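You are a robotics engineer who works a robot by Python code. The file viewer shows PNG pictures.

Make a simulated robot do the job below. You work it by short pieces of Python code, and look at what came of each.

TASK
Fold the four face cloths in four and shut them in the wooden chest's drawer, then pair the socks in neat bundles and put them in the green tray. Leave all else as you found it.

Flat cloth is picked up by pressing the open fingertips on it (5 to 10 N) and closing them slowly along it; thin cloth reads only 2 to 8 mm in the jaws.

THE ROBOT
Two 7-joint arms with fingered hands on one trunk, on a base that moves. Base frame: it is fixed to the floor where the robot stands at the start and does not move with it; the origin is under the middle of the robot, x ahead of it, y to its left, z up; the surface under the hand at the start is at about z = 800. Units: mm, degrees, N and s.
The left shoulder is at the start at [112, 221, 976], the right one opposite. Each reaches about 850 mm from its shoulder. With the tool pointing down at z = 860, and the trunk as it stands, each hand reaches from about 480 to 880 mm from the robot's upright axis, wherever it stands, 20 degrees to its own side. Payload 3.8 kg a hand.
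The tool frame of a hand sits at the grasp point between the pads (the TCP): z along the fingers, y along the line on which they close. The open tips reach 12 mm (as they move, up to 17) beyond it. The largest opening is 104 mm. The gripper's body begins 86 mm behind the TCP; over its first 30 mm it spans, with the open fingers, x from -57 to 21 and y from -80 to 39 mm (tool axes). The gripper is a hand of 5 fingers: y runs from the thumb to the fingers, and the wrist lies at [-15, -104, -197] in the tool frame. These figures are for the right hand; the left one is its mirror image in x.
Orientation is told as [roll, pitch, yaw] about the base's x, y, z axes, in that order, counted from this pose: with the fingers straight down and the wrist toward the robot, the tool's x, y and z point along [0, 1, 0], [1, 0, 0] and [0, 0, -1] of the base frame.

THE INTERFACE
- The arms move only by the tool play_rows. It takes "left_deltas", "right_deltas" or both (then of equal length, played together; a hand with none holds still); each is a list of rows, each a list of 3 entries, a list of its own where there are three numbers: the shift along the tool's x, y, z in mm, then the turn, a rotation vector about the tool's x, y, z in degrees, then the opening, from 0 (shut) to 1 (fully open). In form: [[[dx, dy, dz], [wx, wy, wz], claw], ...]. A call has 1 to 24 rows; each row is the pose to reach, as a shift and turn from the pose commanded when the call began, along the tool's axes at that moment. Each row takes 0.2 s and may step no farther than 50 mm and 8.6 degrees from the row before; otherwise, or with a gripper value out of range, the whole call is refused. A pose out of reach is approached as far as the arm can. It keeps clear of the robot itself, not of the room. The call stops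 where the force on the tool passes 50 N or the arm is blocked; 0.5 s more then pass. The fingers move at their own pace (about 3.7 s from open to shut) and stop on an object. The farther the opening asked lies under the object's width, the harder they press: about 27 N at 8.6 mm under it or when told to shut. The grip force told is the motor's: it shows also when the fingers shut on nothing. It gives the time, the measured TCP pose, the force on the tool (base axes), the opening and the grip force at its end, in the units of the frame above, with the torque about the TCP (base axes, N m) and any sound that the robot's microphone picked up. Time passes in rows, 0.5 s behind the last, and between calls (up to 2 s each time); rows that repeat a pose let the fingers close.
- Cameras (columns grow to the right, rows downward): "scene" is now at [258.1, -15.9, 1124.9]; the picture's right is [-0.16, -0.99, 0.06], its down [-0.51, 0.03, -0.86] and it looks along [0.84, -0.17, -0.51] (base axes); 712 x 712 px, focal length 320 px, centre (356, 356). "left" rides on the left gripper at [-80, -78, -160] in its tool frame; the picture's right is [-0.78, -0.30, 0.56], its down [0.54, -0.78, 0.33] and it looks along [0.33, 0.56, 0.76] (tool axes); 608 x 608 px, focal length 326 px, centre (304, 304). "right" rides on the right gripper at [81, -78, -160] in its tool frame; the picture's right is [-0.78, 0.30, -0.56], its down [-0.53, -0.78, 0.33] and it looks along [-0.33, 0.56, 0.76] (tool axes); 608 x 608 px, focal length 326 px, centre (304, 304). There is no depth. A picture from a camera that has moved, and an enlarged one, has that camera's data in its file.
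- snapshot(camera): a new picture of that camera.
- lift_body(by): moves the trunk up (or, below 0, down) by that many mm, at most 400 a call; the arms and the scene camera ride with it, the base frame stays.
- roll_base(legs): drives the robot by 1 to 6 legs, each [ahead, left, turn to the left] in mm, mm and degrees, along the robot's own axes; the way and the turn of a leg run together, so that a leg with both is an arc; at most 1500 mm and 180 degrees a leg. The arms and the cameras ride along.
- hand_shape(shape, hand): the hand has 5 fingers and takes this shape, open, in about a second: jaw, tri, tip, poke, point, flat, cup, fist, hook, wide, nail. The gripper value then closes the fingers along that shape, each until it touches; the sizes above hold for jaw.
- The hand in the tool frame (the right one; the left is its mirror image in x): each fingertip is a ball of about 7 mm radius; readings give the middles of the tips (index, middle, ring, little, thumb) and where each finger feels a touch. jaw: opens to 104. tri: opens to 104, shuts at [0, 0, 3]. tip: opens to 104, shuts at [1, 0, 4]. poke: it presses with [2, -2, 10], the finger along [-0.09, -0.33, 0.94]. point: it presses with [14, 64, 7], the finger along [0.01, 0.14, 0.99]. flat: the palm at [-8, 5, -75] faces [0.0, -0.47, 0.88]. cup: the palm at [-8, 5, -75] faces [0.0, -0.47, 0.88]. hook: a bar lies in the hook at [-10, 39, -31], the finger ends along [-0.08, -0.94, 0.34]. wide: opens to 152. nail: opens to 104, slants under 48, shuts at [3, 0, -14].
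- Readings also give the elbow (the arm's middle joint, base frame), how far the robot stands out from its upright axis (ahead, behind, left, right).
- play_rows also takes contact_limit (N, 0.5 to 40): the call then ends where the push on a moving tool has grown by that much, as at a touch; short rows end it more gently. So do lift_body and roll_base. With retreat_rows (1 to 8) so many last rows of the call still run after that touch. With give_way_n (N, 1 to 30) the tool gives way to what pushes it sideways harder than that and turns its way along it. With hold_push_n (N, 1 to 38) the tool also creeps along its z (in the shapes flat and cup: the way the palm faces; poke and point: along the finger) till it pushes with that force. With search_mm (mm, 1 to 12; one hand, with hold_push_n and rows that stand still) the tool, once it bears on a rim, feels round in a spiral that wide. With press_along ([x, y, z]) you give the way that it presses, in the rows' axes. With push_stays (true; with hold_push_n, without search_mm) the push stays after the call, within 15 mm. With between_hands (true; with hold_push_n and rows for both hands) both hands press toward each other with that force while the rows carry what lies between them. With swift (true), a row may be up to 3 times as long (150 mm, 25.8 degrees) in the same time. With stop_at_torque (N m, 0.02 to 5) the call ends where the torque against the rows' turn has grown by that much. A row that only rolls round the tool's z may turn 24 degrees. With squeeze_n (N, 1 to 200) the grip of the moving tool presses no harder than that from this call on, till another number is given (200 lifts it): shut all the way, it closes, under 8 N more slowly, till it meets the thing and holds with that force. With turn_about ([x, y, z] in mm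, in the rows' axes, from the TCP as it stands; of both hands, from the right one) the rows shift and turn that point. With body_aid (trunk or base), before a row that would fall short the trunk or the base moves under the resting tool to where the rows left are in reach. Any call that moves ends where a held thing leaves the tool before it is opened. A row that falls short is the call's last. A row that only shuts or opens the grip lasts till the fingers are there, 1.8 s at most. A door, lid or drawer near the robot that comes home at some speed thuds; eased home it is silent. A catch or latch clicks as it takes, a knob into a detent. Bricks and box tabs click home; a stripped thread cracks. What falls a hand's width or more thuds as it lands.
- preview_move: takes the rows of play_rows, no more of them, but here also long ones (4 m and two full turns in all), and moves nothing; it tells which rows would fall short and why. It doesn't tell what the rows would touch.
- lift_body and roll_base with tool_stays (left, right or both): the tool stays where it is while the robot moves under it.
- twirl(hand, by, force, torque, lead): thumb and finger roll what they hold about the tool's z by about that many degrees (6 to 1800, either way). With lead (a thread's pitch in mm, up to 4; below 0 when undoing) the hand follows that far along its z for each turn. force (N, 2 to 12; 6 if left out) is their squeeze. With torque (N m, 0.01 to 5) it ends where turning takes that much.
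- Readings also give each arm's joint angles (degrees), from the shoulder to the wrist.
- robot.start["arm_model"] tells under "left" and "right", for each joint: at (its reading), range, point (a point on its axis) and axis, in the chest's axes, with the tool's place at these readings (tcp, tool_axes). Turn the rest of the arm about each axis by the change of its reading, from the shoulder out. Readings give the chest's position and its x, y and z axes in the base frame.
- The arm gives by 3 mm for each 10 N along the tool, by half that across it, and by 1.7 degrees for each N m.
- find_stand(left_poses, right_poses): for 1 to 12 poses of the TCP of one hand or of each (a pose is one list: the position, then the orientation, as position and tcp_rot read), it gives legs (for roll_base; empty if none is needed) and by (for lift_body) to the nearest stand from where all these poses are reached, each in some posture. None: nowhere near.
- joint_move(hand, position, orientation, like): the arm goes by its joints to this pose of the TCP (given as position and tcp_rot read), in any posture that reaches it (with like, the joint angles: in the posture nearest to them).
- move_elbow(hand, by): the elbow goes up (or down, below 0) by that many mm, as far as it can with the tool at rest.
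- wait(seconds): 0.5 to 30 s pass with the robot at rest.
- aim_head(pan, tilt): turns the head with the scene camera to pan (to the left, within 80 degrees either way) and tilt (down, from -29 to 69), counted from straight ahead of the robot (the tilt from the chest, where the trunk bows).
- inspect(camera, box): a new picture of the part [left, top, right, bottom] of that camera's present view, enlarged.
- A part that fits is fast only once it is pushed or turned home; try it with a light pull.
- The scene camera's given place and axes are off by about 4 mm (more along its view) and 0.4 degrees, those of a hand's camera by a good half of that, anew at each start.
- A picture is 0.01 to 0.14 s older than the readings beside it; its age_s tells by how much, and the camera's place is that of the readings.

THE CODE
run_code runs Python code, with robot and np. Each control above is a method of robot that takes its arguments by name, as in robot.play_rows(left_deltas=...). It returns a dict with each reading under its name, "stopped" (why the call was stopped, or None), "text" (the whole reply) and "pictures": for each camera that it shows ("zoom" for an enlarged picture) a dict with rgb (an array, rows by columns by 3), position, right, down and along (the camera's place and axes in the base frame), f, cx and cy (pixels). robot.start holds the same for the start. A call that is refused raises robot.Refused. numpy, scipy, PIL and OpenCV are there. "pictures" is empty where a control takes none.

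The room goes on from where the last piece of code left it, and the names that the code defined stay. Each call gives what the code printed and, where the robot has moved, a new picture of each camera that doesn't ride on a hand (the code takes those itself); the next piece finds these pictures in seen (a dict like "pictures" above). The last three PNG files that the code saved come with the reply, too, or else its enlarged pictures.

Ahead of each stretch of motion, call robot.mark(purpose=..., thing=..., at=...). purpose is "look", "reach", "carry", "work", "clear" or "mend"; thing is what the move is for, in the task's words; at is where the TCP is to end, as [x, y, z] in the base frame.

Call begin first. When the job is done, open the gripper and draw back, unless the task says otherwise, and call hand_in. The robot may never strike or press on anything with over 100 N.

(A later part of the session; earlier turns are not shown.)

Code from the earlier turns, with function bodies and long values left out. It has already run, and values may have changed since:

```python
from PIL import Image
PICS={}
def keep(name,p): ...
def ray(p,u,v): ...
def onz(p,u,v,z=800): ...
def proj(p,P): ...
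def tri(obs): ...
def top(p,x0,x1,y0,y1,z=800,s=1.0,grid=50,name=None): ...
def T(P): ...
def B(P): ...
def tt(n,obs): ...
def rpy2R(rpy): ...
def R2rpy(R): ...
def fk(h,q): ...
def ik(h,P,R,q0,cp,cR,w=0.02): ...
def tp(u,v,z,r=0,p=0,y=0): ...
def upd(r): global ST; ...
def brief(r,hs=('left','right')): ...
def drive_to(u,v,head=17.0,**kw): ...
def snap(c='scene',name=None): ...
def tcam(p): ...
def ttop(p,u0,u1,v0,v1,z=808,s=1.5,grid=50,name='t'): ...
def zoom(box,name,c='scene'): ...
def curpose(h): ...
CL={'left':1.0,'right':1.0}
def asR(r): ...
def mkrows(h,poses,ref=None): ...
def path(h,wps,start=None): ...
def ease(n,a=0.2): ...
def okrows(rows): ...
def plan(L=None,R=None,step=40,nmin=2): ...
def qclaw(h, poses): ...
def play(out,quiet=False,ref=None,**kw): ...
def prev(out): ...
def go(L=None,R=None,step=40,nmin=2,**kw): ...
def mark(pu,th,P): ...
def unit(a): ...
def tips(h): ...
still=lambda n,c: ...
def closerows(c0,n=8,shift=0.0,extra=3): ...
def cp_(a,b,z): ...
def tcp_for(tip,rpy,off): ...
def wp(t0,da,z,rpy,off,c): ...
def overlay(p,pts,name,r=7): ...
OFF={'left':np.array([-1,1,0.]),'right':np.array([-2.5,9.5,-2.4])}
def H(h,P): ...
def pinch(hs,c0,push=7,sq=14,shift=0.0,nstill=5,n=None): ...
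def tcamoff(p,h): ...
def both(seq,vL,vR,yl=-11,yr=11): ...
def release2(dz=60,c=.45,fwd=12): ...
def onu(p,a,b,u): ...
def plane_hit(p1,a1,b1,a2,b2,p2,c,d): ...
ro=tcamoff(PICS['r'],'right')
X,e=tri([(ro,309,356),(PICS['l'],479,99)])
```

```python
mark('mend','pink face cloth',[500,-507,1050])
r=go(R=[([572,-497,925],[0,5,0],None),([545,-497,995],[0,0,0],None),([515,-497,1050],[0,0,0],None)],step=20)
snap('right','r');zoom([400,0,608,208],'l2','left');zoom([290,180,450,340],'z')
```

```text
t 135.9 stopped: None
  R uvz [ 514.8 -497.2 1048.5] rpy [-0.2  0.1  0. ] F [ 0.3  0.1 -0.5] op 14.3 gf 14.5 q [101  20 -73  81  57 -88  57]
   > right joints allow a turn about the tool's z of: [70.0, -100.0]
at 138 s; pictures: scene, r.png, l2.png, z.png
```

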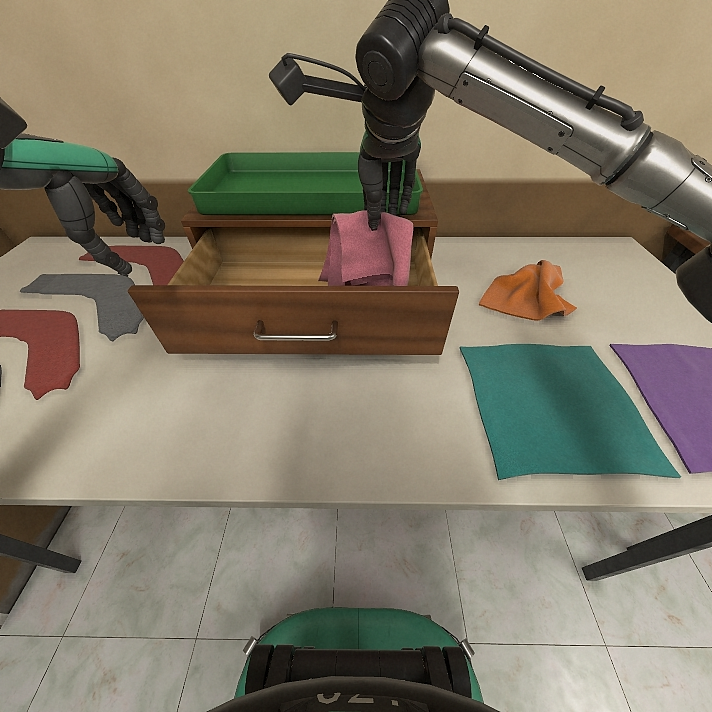

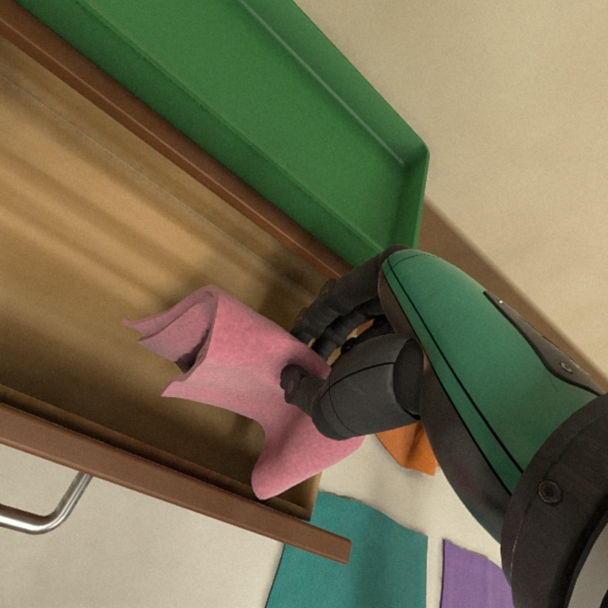

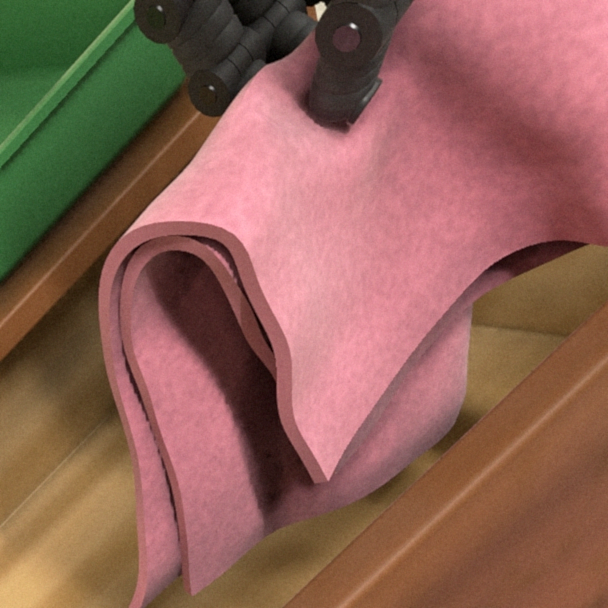

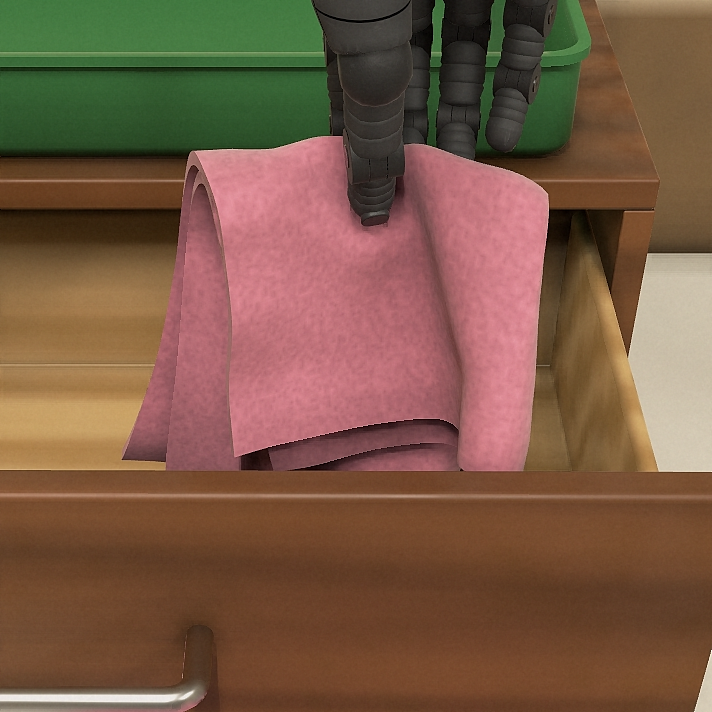

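```python
PICS['ro']=tcamoff(PICS['r'],'right')
tt('top corner',[('l2',325,480),('z',235,456),('ro',163,396)])
tt('inner lower',[('l2',190,595),('ro',140,343)])
tt('outer lower',[('z',122,459),('ro',124,321)])
tt('apex left',[('l2',170,226),('z',197,152),('ro',214,287)])
print(tips('right')-OFF['right'])
```

```text
top corner [ 488.1 -457.7  963.6] [2.2 1.3 2.7]
inner lower [ 524.4 -426.1  927.1] [3.3 3.3]
outer lower [ 529.9 -409.5  932.6] [0.2 0.2]
apex left [ 520.5 -446.2 1058.4] [7.6 0.2 7.4]
[[ 532.  -500.8 1046.9]
 [ 530.9 -517.4 1048. ]
 [ 529.1 -534.1 1050.7]
 [ 528.6 -550.7 1062. ]
 [ 509.5 -505.6 1049.7]]
at 138 s; pictures: none, as the robot has not moved
```

```python
LAY=lambda dz:[(468,1040),(508,988),(530,938+dz*.6),(562,910+dz),(600,898+dz)]
seq=[(490,1105),(445,1124),(400,1105),(408,1072)]+LAY(0)
Rw=[(H('right',[u,-505,z]),[0,0,0],None) for u,z in seq]
pl=plan(R=Rw,step=26);print(len(pl['right']));r=prev(pl)
if 'every row' in r['text']:
    mark('mend','pink face cloth',[600,-505,898])
    play(pl);snap('right','r');zoom([430,80,600,250],'l2','left')
```

```text
21
preview: every row is in reach
right fingertips at the last pose, as now bent (base frame): [[728.0, -289.0, 891.0], [733.0, -305.0, 892.0], [734.0, -321.0, 895.0], [740.0, -336.0, 907.0], [709.0, -300.0, 894.0]]
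t 142.6 stopped: None
  R uvz [ 597.6 -494.   895.9] rpy [ 0.6 -0.1 -0.2] F [0.  0.  0.2] op 13.9 gf 13.7 q [ 90  10 -80  56  50 -66  51]
   > right joints allow a turn about the tool's z of: [40.0, -60.0]
at 143 s; pictures: scene, r.png, l2.png
```

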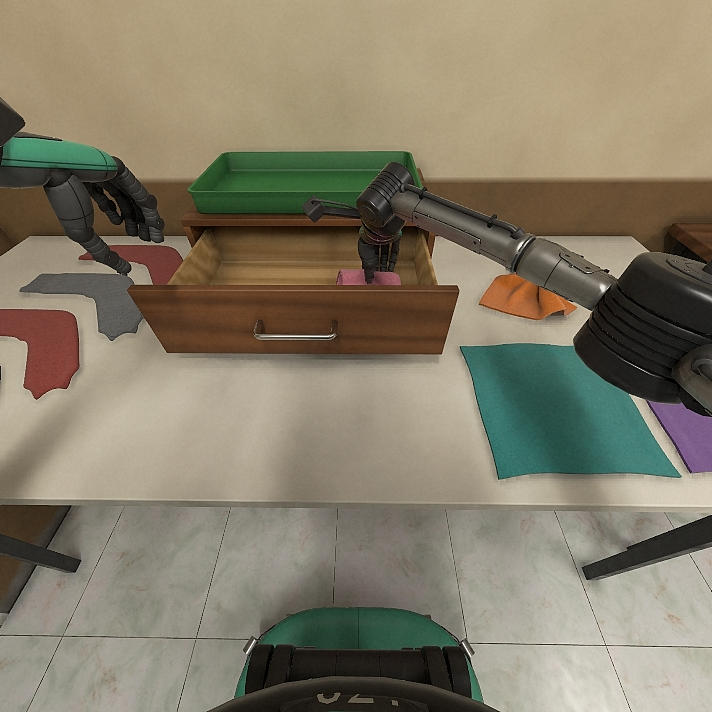

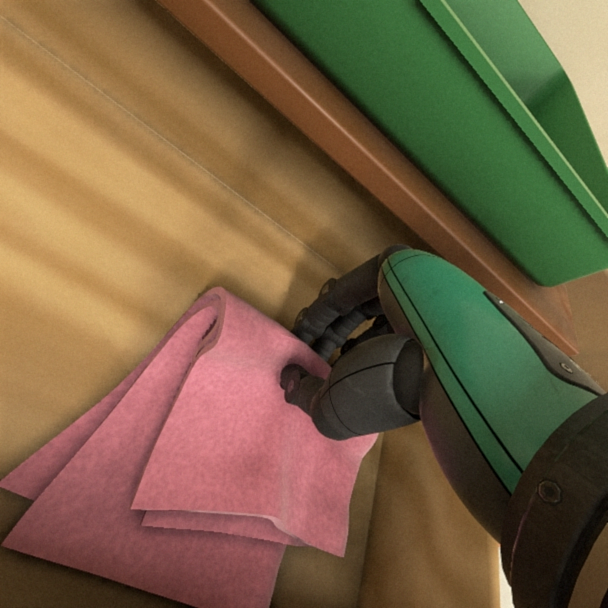

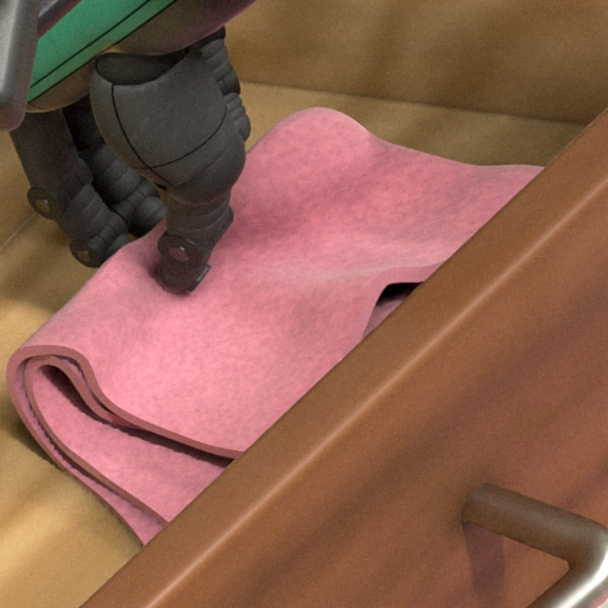

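```python
ro=tcamoff(PICS['r'],'right')
for n,a,b in [('low outer',0,487),('low inner',2,545),('up inner',141,525),('up outer',131,509),('up right',345,557),('low right',270,607)]:
    print(n,[T(onz(ro,a,b,z))[:2] for z in(870,885,900,915)])
print(T(ro['position']))
zoom([0,380,228,608],'r2','right')
```

```text
low outer [array([ 503. , -410.8]), array([ 504.6, -411.9]), array([ 506.2, -412.9]), array([ 507.7, -414. ])]
low inner [array([ 486.8, -423.5]), array([ 489.7, -423.6]), array([ 492.5, -423.7]), array([ 495.4, -423.7])]
up inner [array([ 505.3, -468.2]), array([ 506.6, -464.8]), array([ 508. , -461.3]), array([ 509.4, -457.8])]
up outer [array([ 509.6, -460.8]), array([ 510.7, -457.9]), array([ 511.7, -455. ]), array([ 512.7, -452.1])]
up right [array([ 520.5, -589.2]), array([ 520.7, -576.1]), array([ 520.9, -563. ]), array([ 521.1, -549.9])]
low right [array([ 489.9, -546.9]), array([ 492.5, -537.1]), array([ 495.1, -527.4]), array([ 497.7, -517.7])]
[ 522.7 -424.3 1058.9]
at 143 s; pictures: r2.png
```

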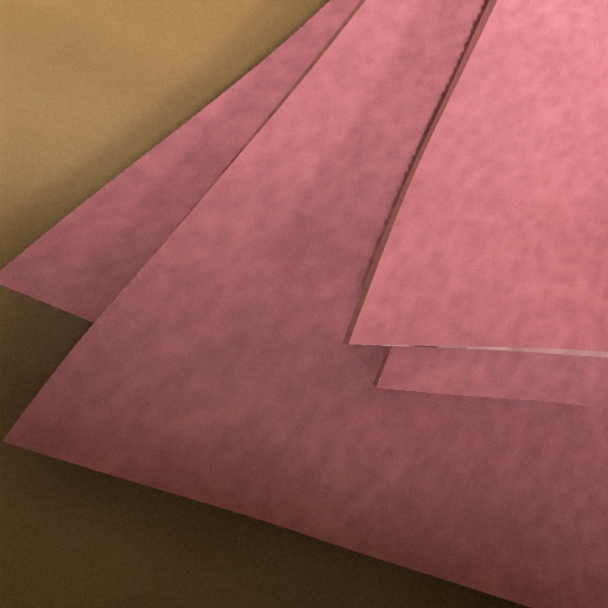

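```python
PR,_=curpose('right')
mark('mend','pink face cloth',PR+[-4,-16,0])
r=go(R=[(PR+[0,-12,0],[0,0,4],None),(PR+[-2,-16,0],[0,0,20],None)],step=14)
def rtop(name='t',z=880,box=(440,680,-630,-370)):
    ro=tcamoff(snap('right','r'),'right');ttop(ro,*box,z=z,s=2.4,grid=25,name=name);return ro
ro=rtop();zoom([430,80,600,250],'l2','left')
```

```text
t 145.0 stopped: None
  R uvz [ 595.2 -510.9  895. ] rpy [ 0.1  0.1 20.1] F [0.3 0.  0.3] op 13.9 gf 13.9 q [ 88  16 -76  58  61 -59  24]
   > right joints allow a turn about the tool's z of: [60.0, -40.0]
at 145 s; pictures: scene, r.png, t.png, l2.png
```

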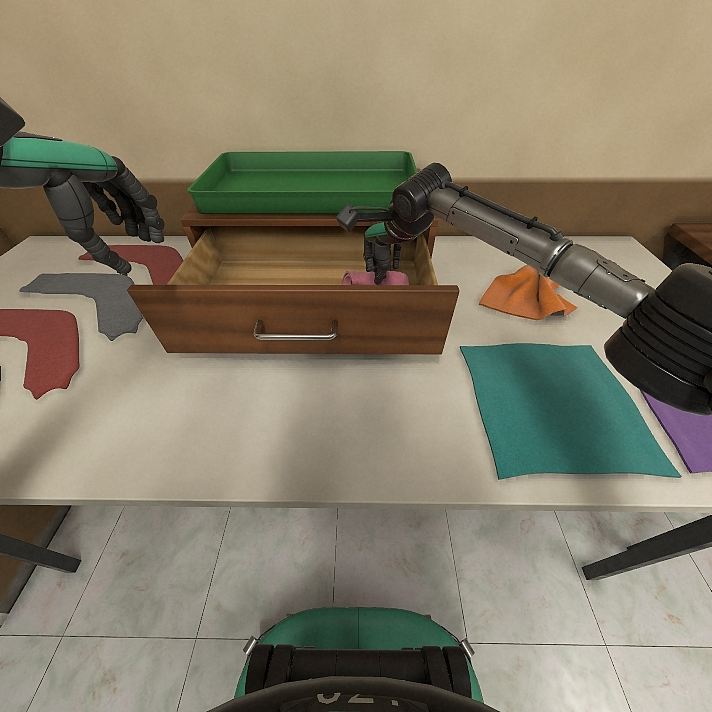

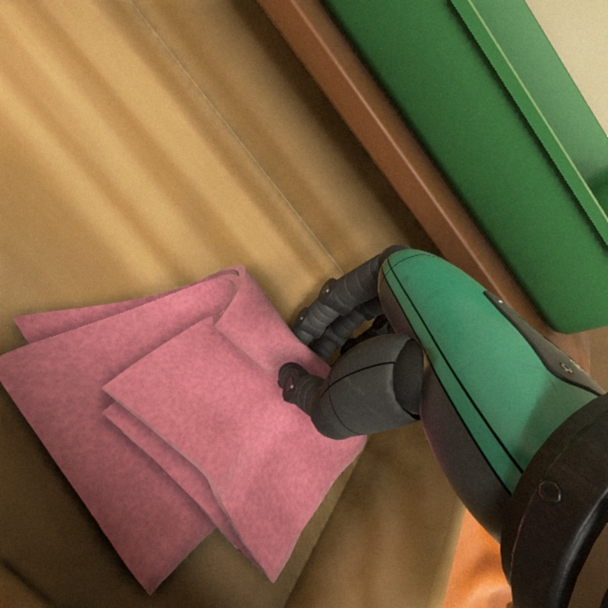

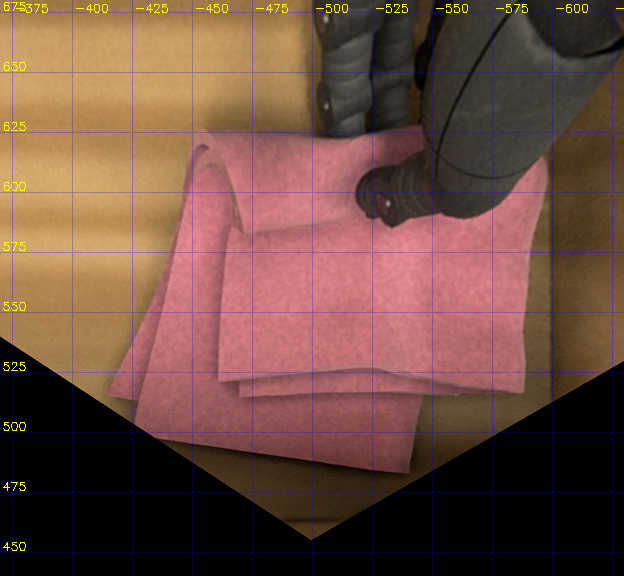

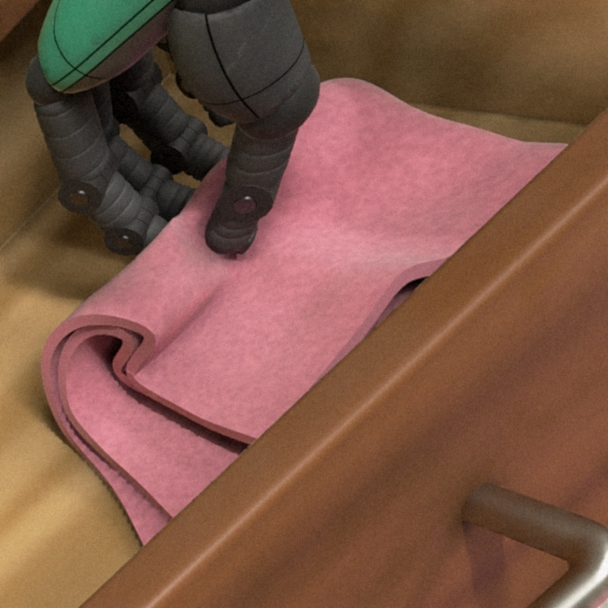

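```python
mark('mend','pink face cloth',[340,-520,1000])
seq=[((585,-515,935),12),((555,-510,1010),3),((505,-510,1100),0),((440,-510,1128),0)]
go(R=[(H('right',p_),[0,0,y],None) for p_,y in seq],step=30)
r=drive_to(-215,-500,17);brief(r)
go(R=[(H('right',[335,-530,1030]),[0,0,0],None),(H('right',[340,-530,955]),[0,0,0],None)],step=30)
snap('right','r');snap('left','l');zoom([290,260,450,420],'z')
```

```text
t 147.8 stopped: None
  R uvz [ 437.3 -499.9 1125.7] rpy [-0.5 -0.2  0.4] F [ 0.3  0.1 -0.2] op 13.6 gf 13.9 q [ 108   23  -68   94   64 -100   62]
   > right joints allow a turn about the tool's z of: [90.0, -130.0]
base uv [-213.3 -498.2] 16.9
t 149.8 stopped: None
  L uvz [ 283.7 -241.3 1074.8] rpy [ -0.1  -9.8 -14.8] F [-0.3  0.4 -0.2] op 40.0 gf 0.2 q [ 51  58  -9 124  64 -91  24]
  R uvz [ 331.5 -517.8 1125.3] rpy [-0.5 -0.1 -0.2] F [ 0.5  0.3 -0.3] op 13.6 gf 14.0 q [ 108   23  -68   94   64 -101   63]
t 151.7 stopped: None
  R uvz [ 337.4 -519.9  952.1] rpy [ 0.1 -0.1 -0.3] F [ 0.2  0.  -0.1] op 13.6 gf 14.2 q [ 91  29 -78 104  50 -87  71]
   > right joints allow a turn about the tool's z of: [120.0, -150.0]
at 153 s; pictures: scene, r.png, l.png, z.png
```

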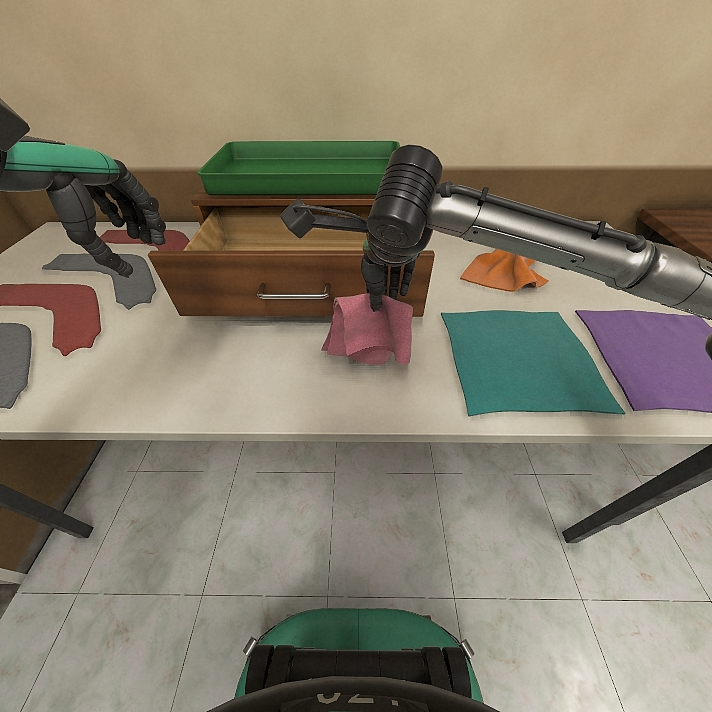

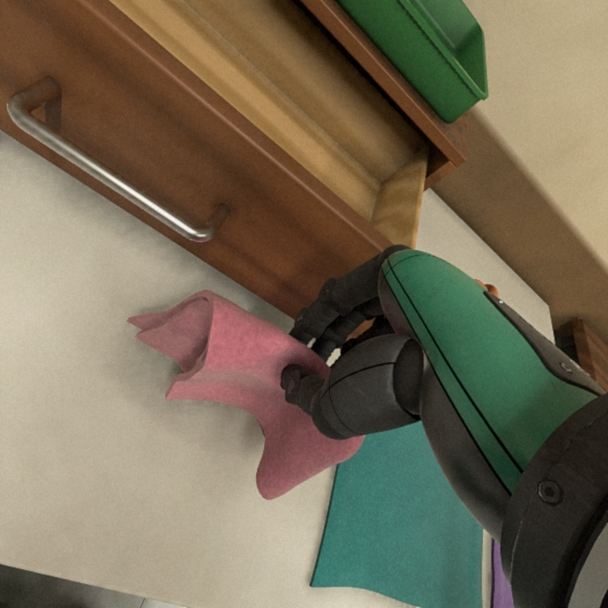

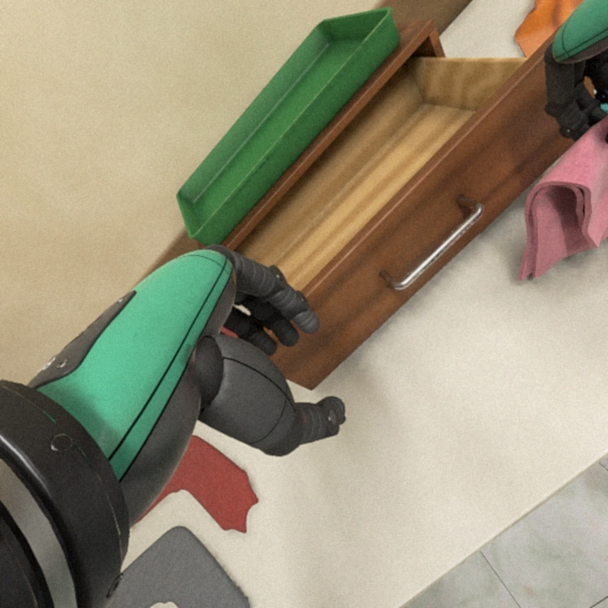

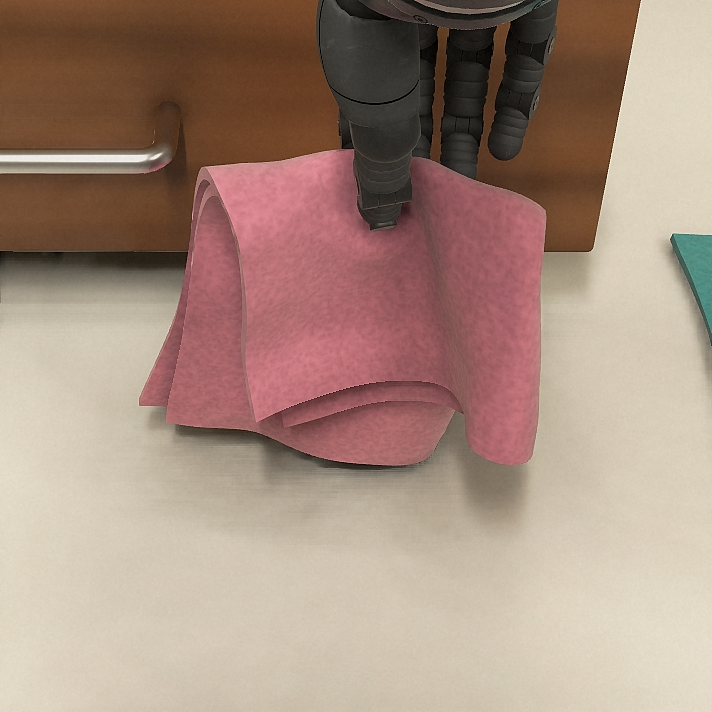

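```python
mark('mend','pink face cloth',[192,-530,826])
seq=[(320,930),(265,914),(210,906),(188,885),(186,850),(192,826)]
pl=plan(R=[(H('right',[u,-530,z]),[0,0,0],None) for u,z in seq],step=18);r=prev(pl)
if 'every row' in r['text']:
    play(pl);snap('right','r');snap('left','l');zoom([290,320,490,520],'z')
```

```text
preview: every row is in reach
right fingertips at the last pose, as now bent (base frame): [[345.0, -434.0, 820.0], [350.0, -450.0, 821.0], [351.0, -467.0, 823.0], [357.0, -481.0, 836.0], [326.0, -445.0, 823.0]]
t 156.4 stopped: None
  R uvz [ 188.4 -522.   826.5] rpy [0.  0.2 0.4] F [-1.5 -1.2  4.6] op 13.6 gf 13.9 q [ 79  36 -93 129  31 -91  93]
   > right joints allow a turn about the tool's z of: [80.0, -250.0]
at 157 s; pictures: scene, r.png, l.png, z.png
```

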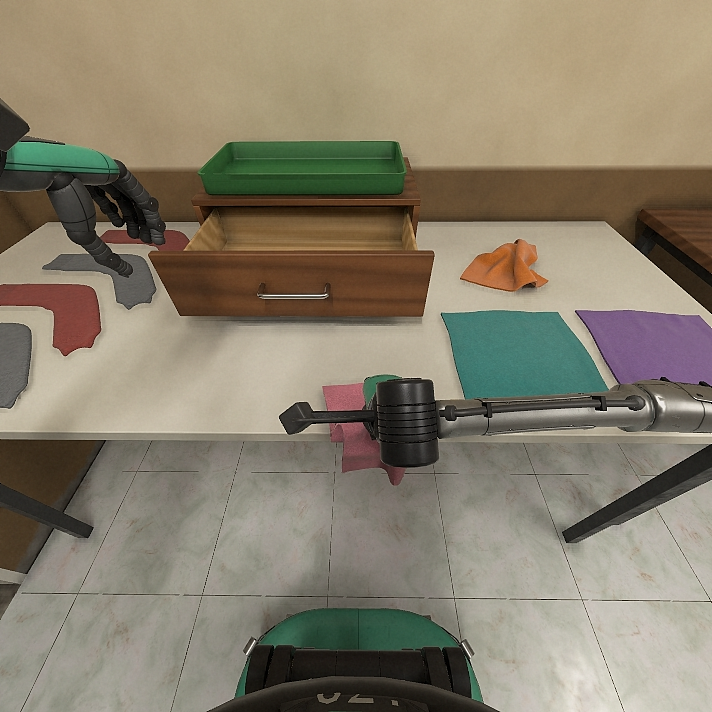

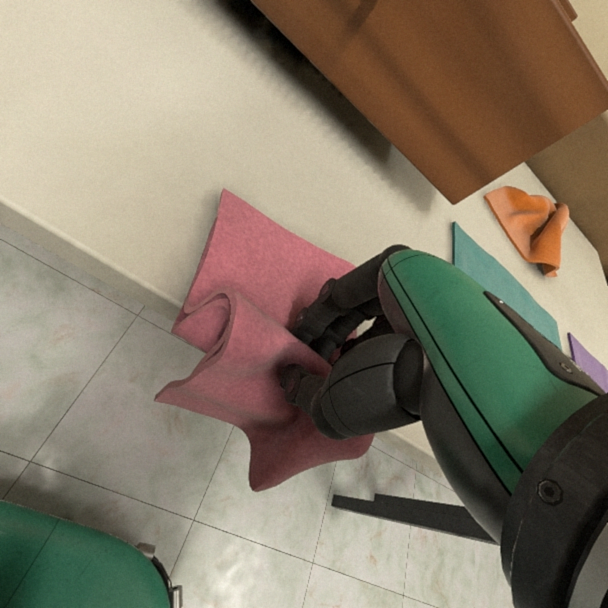

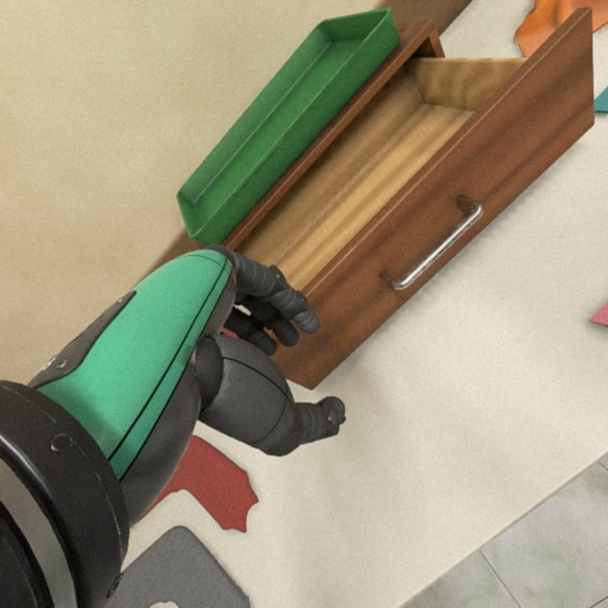

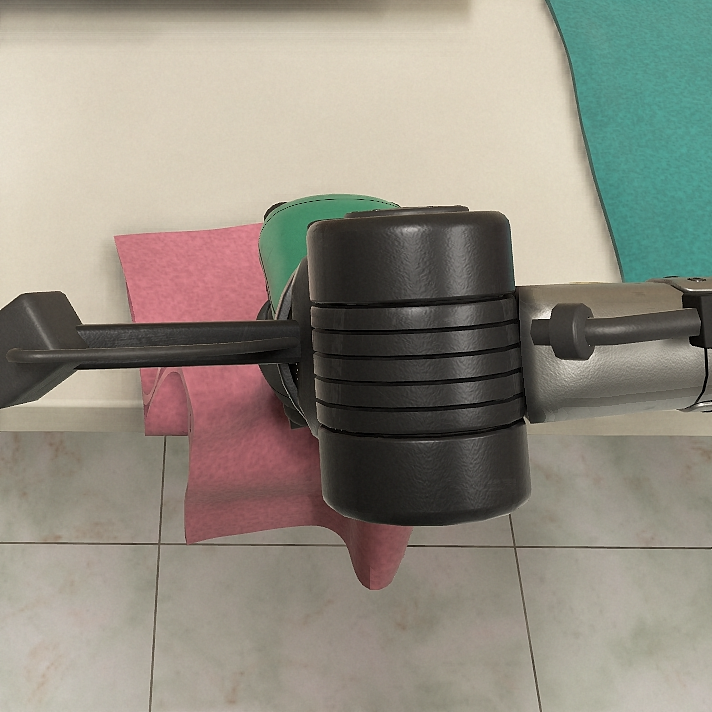

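```python
mark('mend','pink face cloth',[335,-530,830])
go(R=[([205,-521,829],[0,0,0],None),([335,-521,829],None,None)],step=14)
snap('right','r');snap('left','l');zoom([290,280,470,460],'z')
```

```text
t 160.1 stopped: None
  R uvz [ 335.3 -521.2  828.9] rpy [ 0.2 -0.2 -0.1] F [-1.1  0.   3.8] op 13.6 gf 14.6 q [ 83  30 -88 101  38 -76  78]
   > right joints allow a turn about the tool's z of: [120.0, -150.0]
at 160 s; pictures: scene, r.png, l.png, z.png
```

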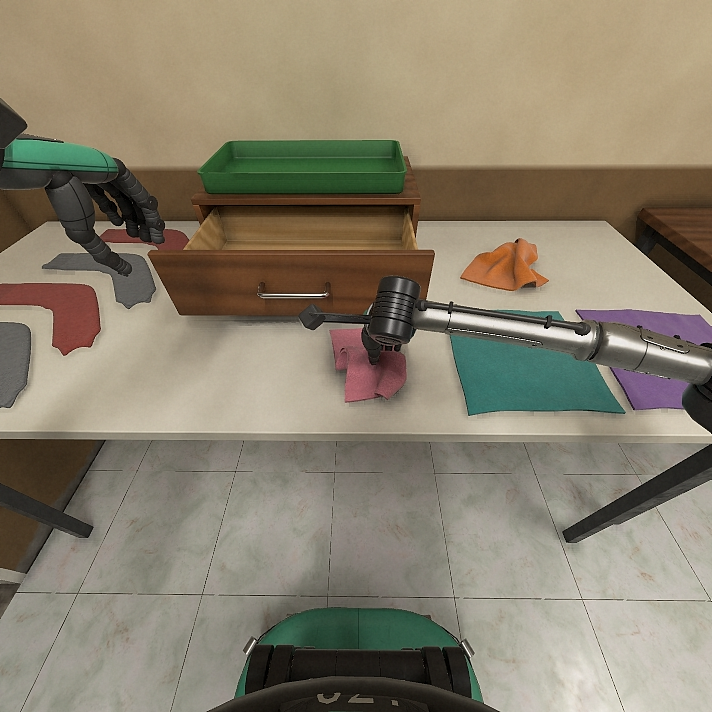

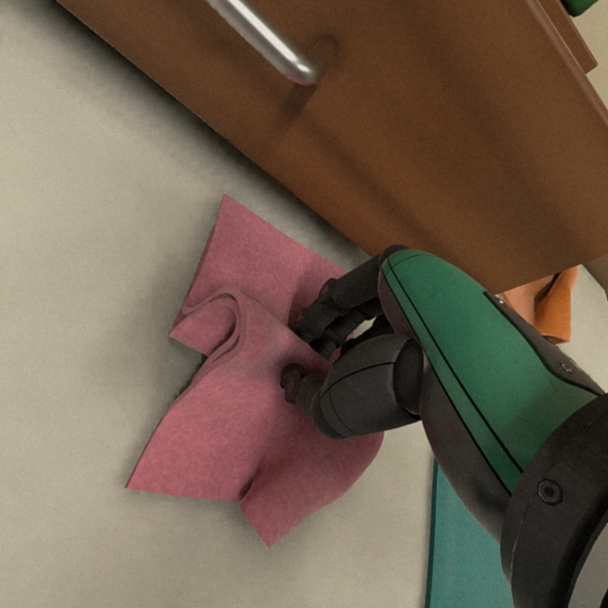

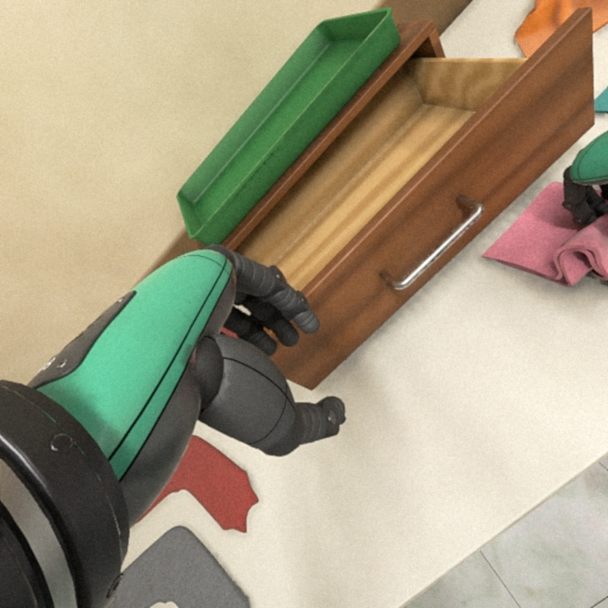

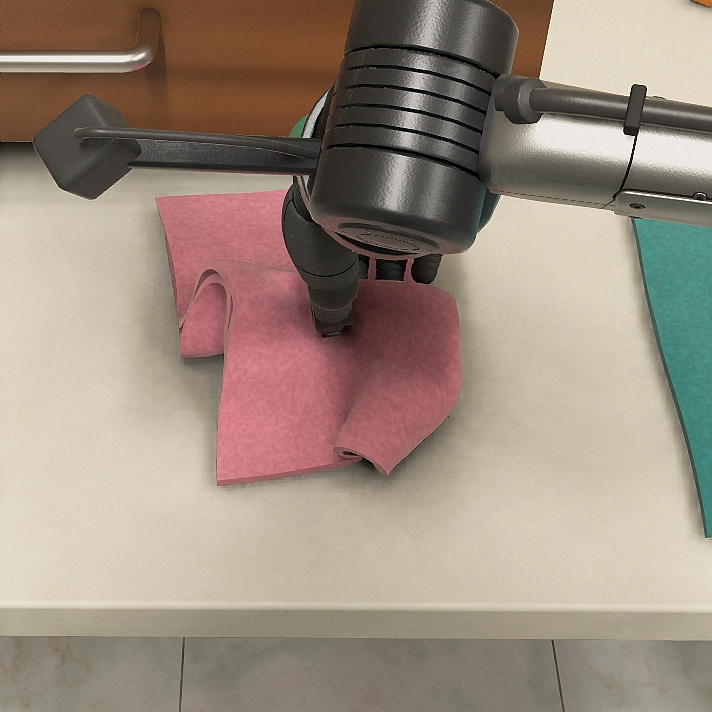

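```python
mark('mend','pink face cloth',[335,-530,826])
rows=[[[0,0,0],[0,0,0],c] for c in (.2,.26,.32,.38,.44,.5)]
r=robot.play_rows(right_deltas=rows);brief(r,('right',));CL['right']=.5
snap('right','r');zoom([458,130,608,330],'l2','left');zoom([290,280,470,460],'z');print(tips('right'))
```

```text
t 163.0 stopped: None
  R uvz [ 335.7 -521.1  827.6] rpy [ 0.2 -0.2 -0.1] F [-0.1  0.   0.5] op 53.0 gf 0.0 q [ 83  30 -88 101  38 -76  78]
   > left_mean force: [-0.26, 0.25, 0.14]
   > right_mean force: [0.04, 0.07, 1.61]
   > right joints allow a turn about the tool's z of: [120.0, -150.0]
[[ 369.  -514.6  823.9]
 [ 369.5 -532.4  823.7]
 [ 368.8 -547.9  827.4]
 [ 372.4 -563.8  840.2]
 [ 299.3 -520.4  824.3]]
at 163 s; pictures: scene, r.png, l2.png, z.png
```

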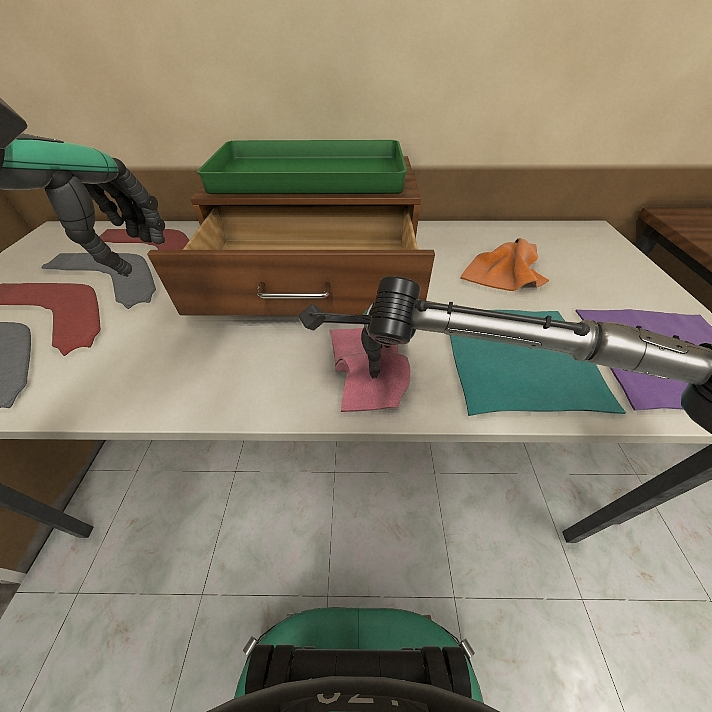

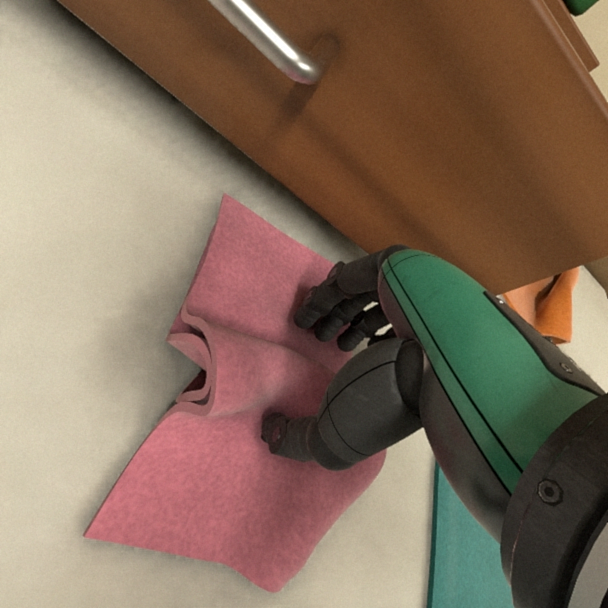

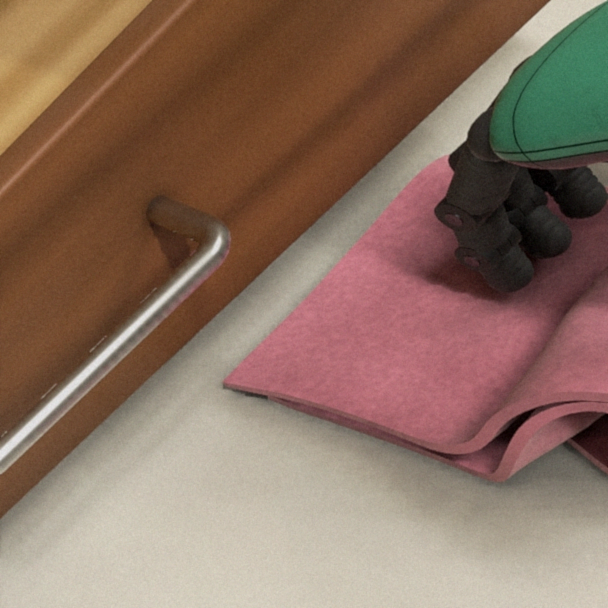

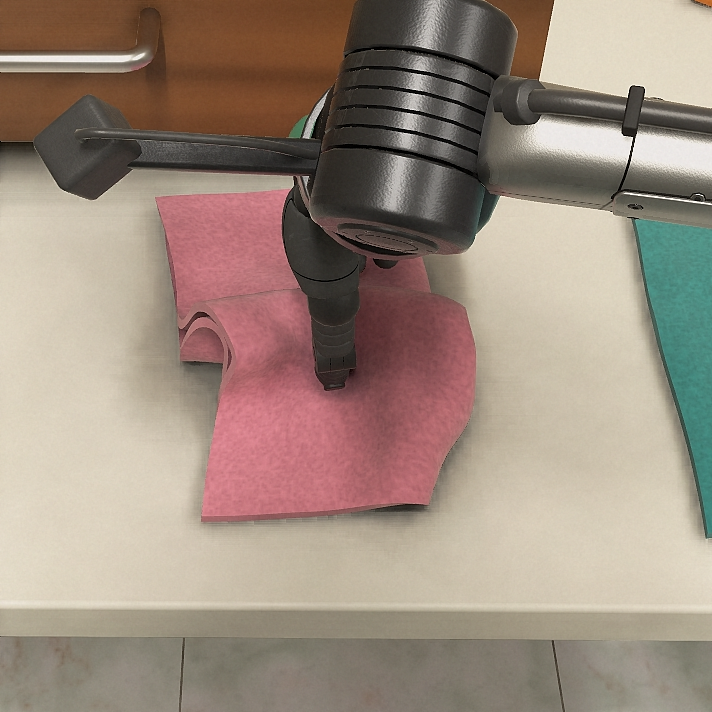

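```python
rows=still(5,.5)+[[[0,5*(i+1)/10,0],[0,0,0],.5+.05*(i+1)] for i in range(10)]+[[[0,5,0],[0,0,0],1.0]]
r=robot.play_rows(right_deltas=rows,hold_push_n=4);brief(r,('right',));CL['right']=1.0
ro=tcamoff(snap('right','r'),'right');ttop(ro,190,500,-650,-400,z=812,s=2.2,grid=25,name='t');zoom([290,280,470,460],'z');print(tips('right'))
```

```text
t 172.2 stopped: None
  R uvz [ 340.9 -520.6  819.1] rpy [ 0.2 -0.1 -0.1] F [ 0.2 -0.2  4.1] op 91.8 gf 0.2 q [ 82  29 -88  99  38 -75  77]
   > right joints allow a turn about the tool's z of: [120.0, -140.0]
[[ 398.9 -514.   815.9]
 [ 400.2 -532.   815.5]
 [ 400.8 -548.6  818.8]
 [ 397.6 -563.4  837.6]
 [ 284.8 -520.6  816.7]]
at 174 s; pictures: scene, r.png, t.png, z.png
```

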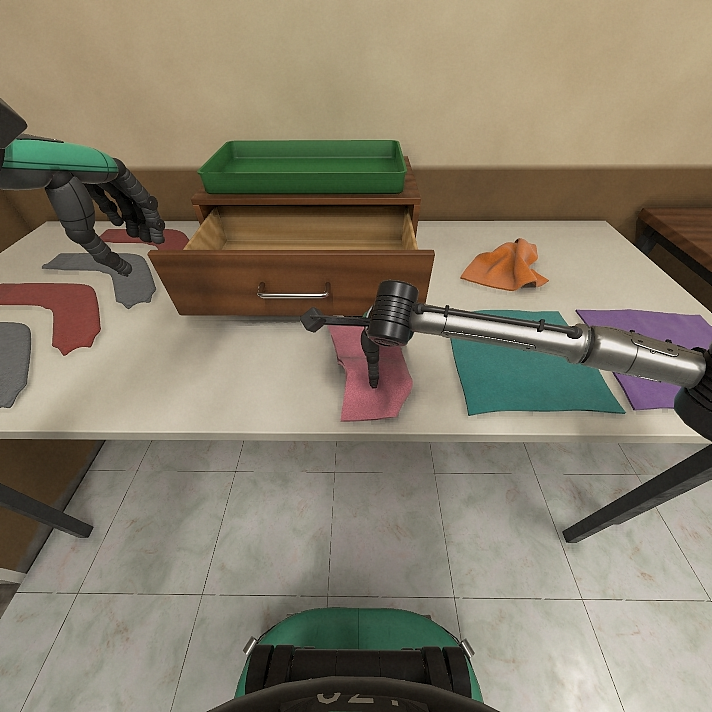

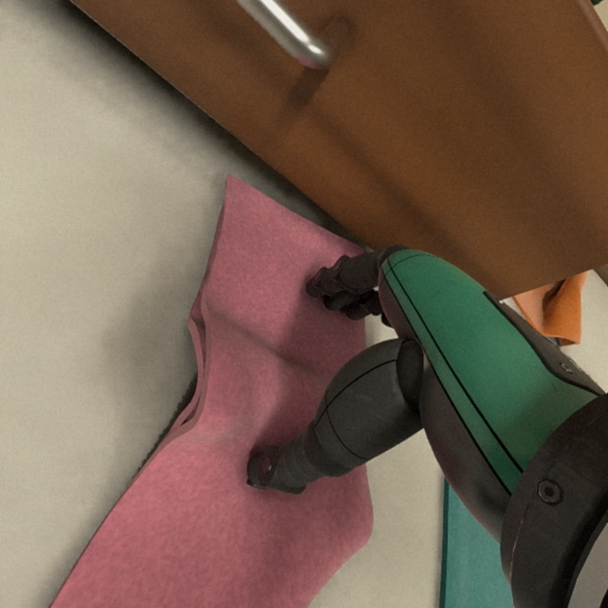

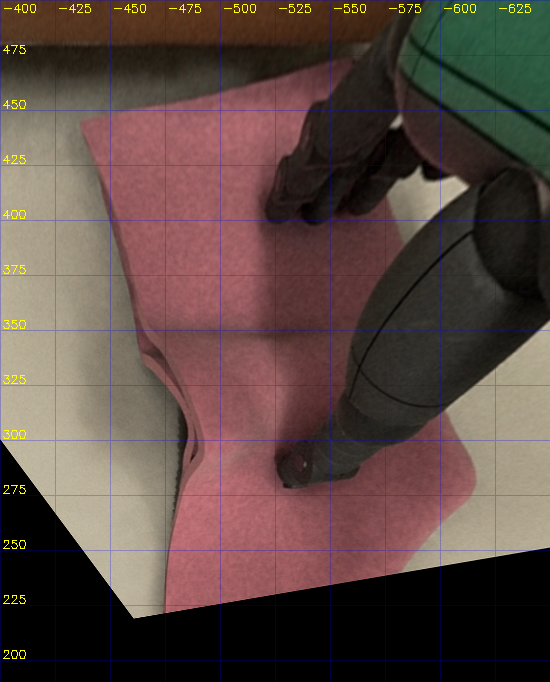

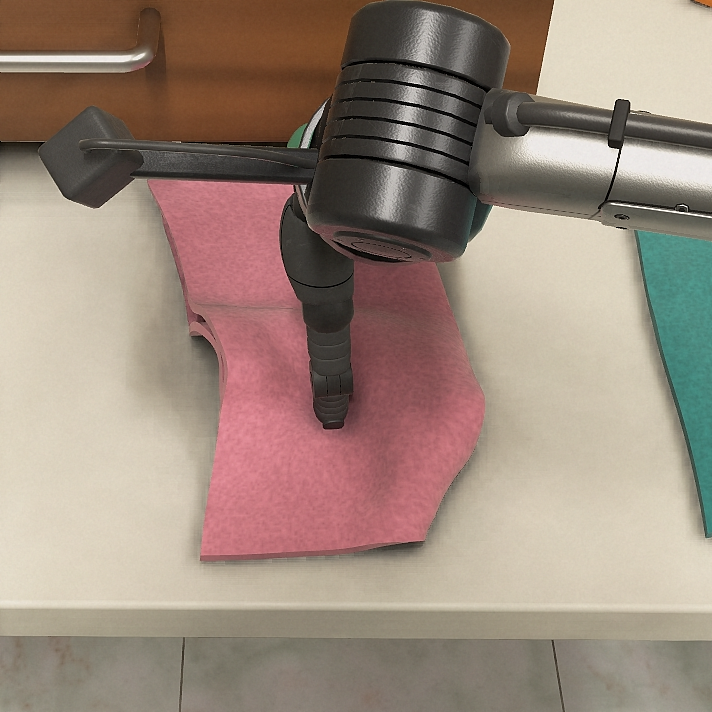

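```python
mark('mend','pink face cloth',[310,-600,900])
go(R=[([340,-521,845],None,None),([320,-580,895],[0,0,25],.6)],step=22)
ro=tcamoff(snap('right','r'),'right');z=zoom([290,280,470,460],'z')
Image.fromarray(np.hstack([ttop(p_,190,500,-650,-400,z=812,s=2.2,grid=25,name=None) for p_ in(ro,z)])).save('t.png')
```

```text
t 176.2 stopped: None
  R uvz [ 319.4 -580.5  893. ] rpy [-0.2  0.1 25.1] F [0.3 0.1 0. ] op 60.5 gf 0.0 q [ 87  48 -83 112  57 -63  44]
   > right joints allow a turn about the tool's z of: [150.0, -190.0]
at 176 s; pictures: scene, r.png, z.png, t.png
```

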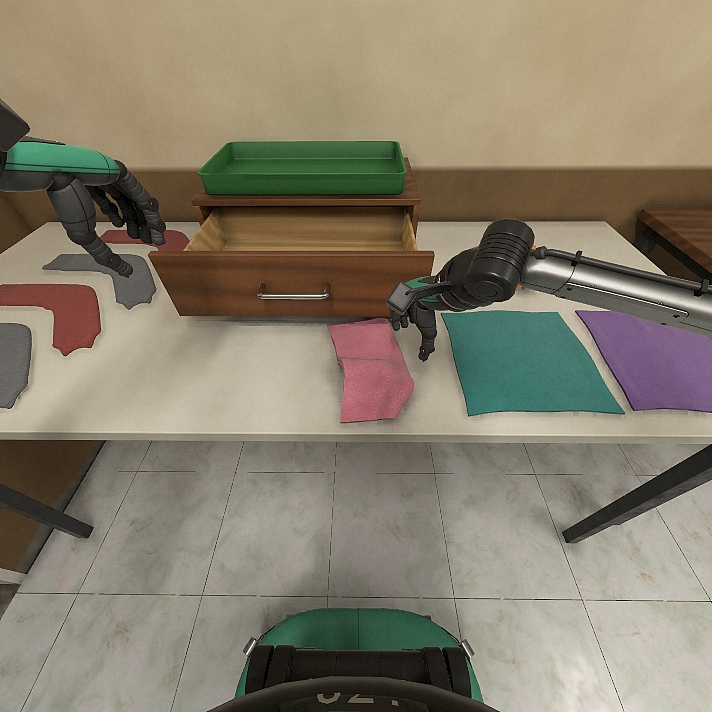

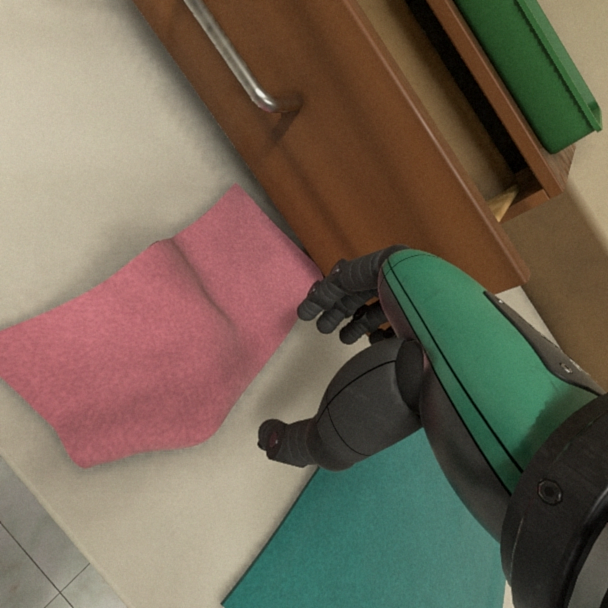

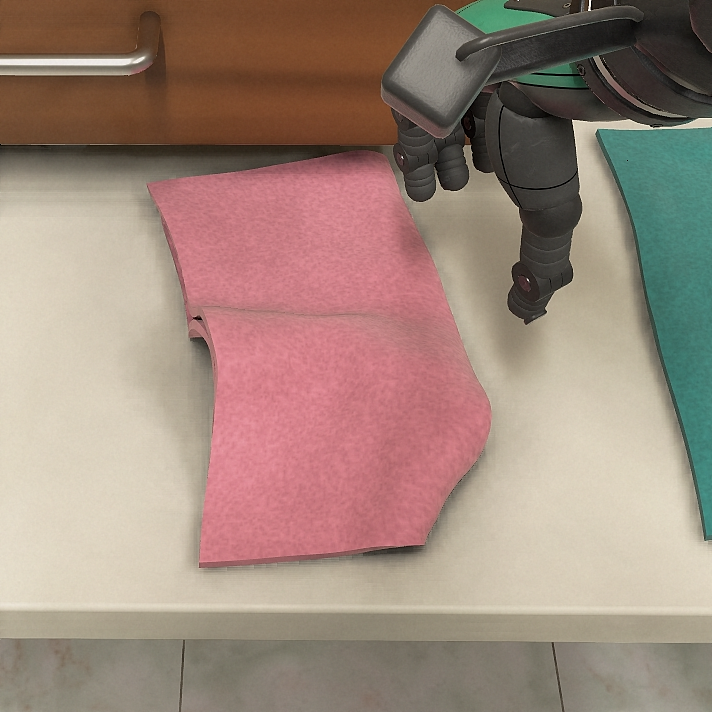

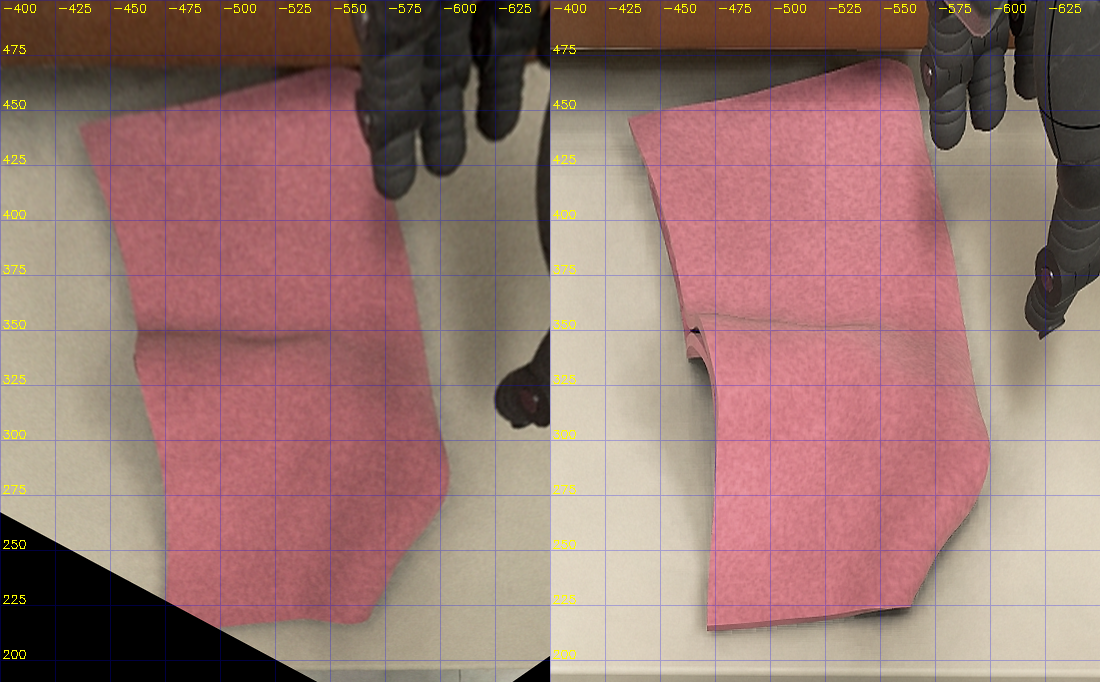

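```python
zoom([360,375,420,435],'z2');zoom([40,350,240,550],'r2','right');zoom([478,170,608,330],'l2','left')
```

```text
at 176 s; pictures: z2.png, r2.png, l2.png
```

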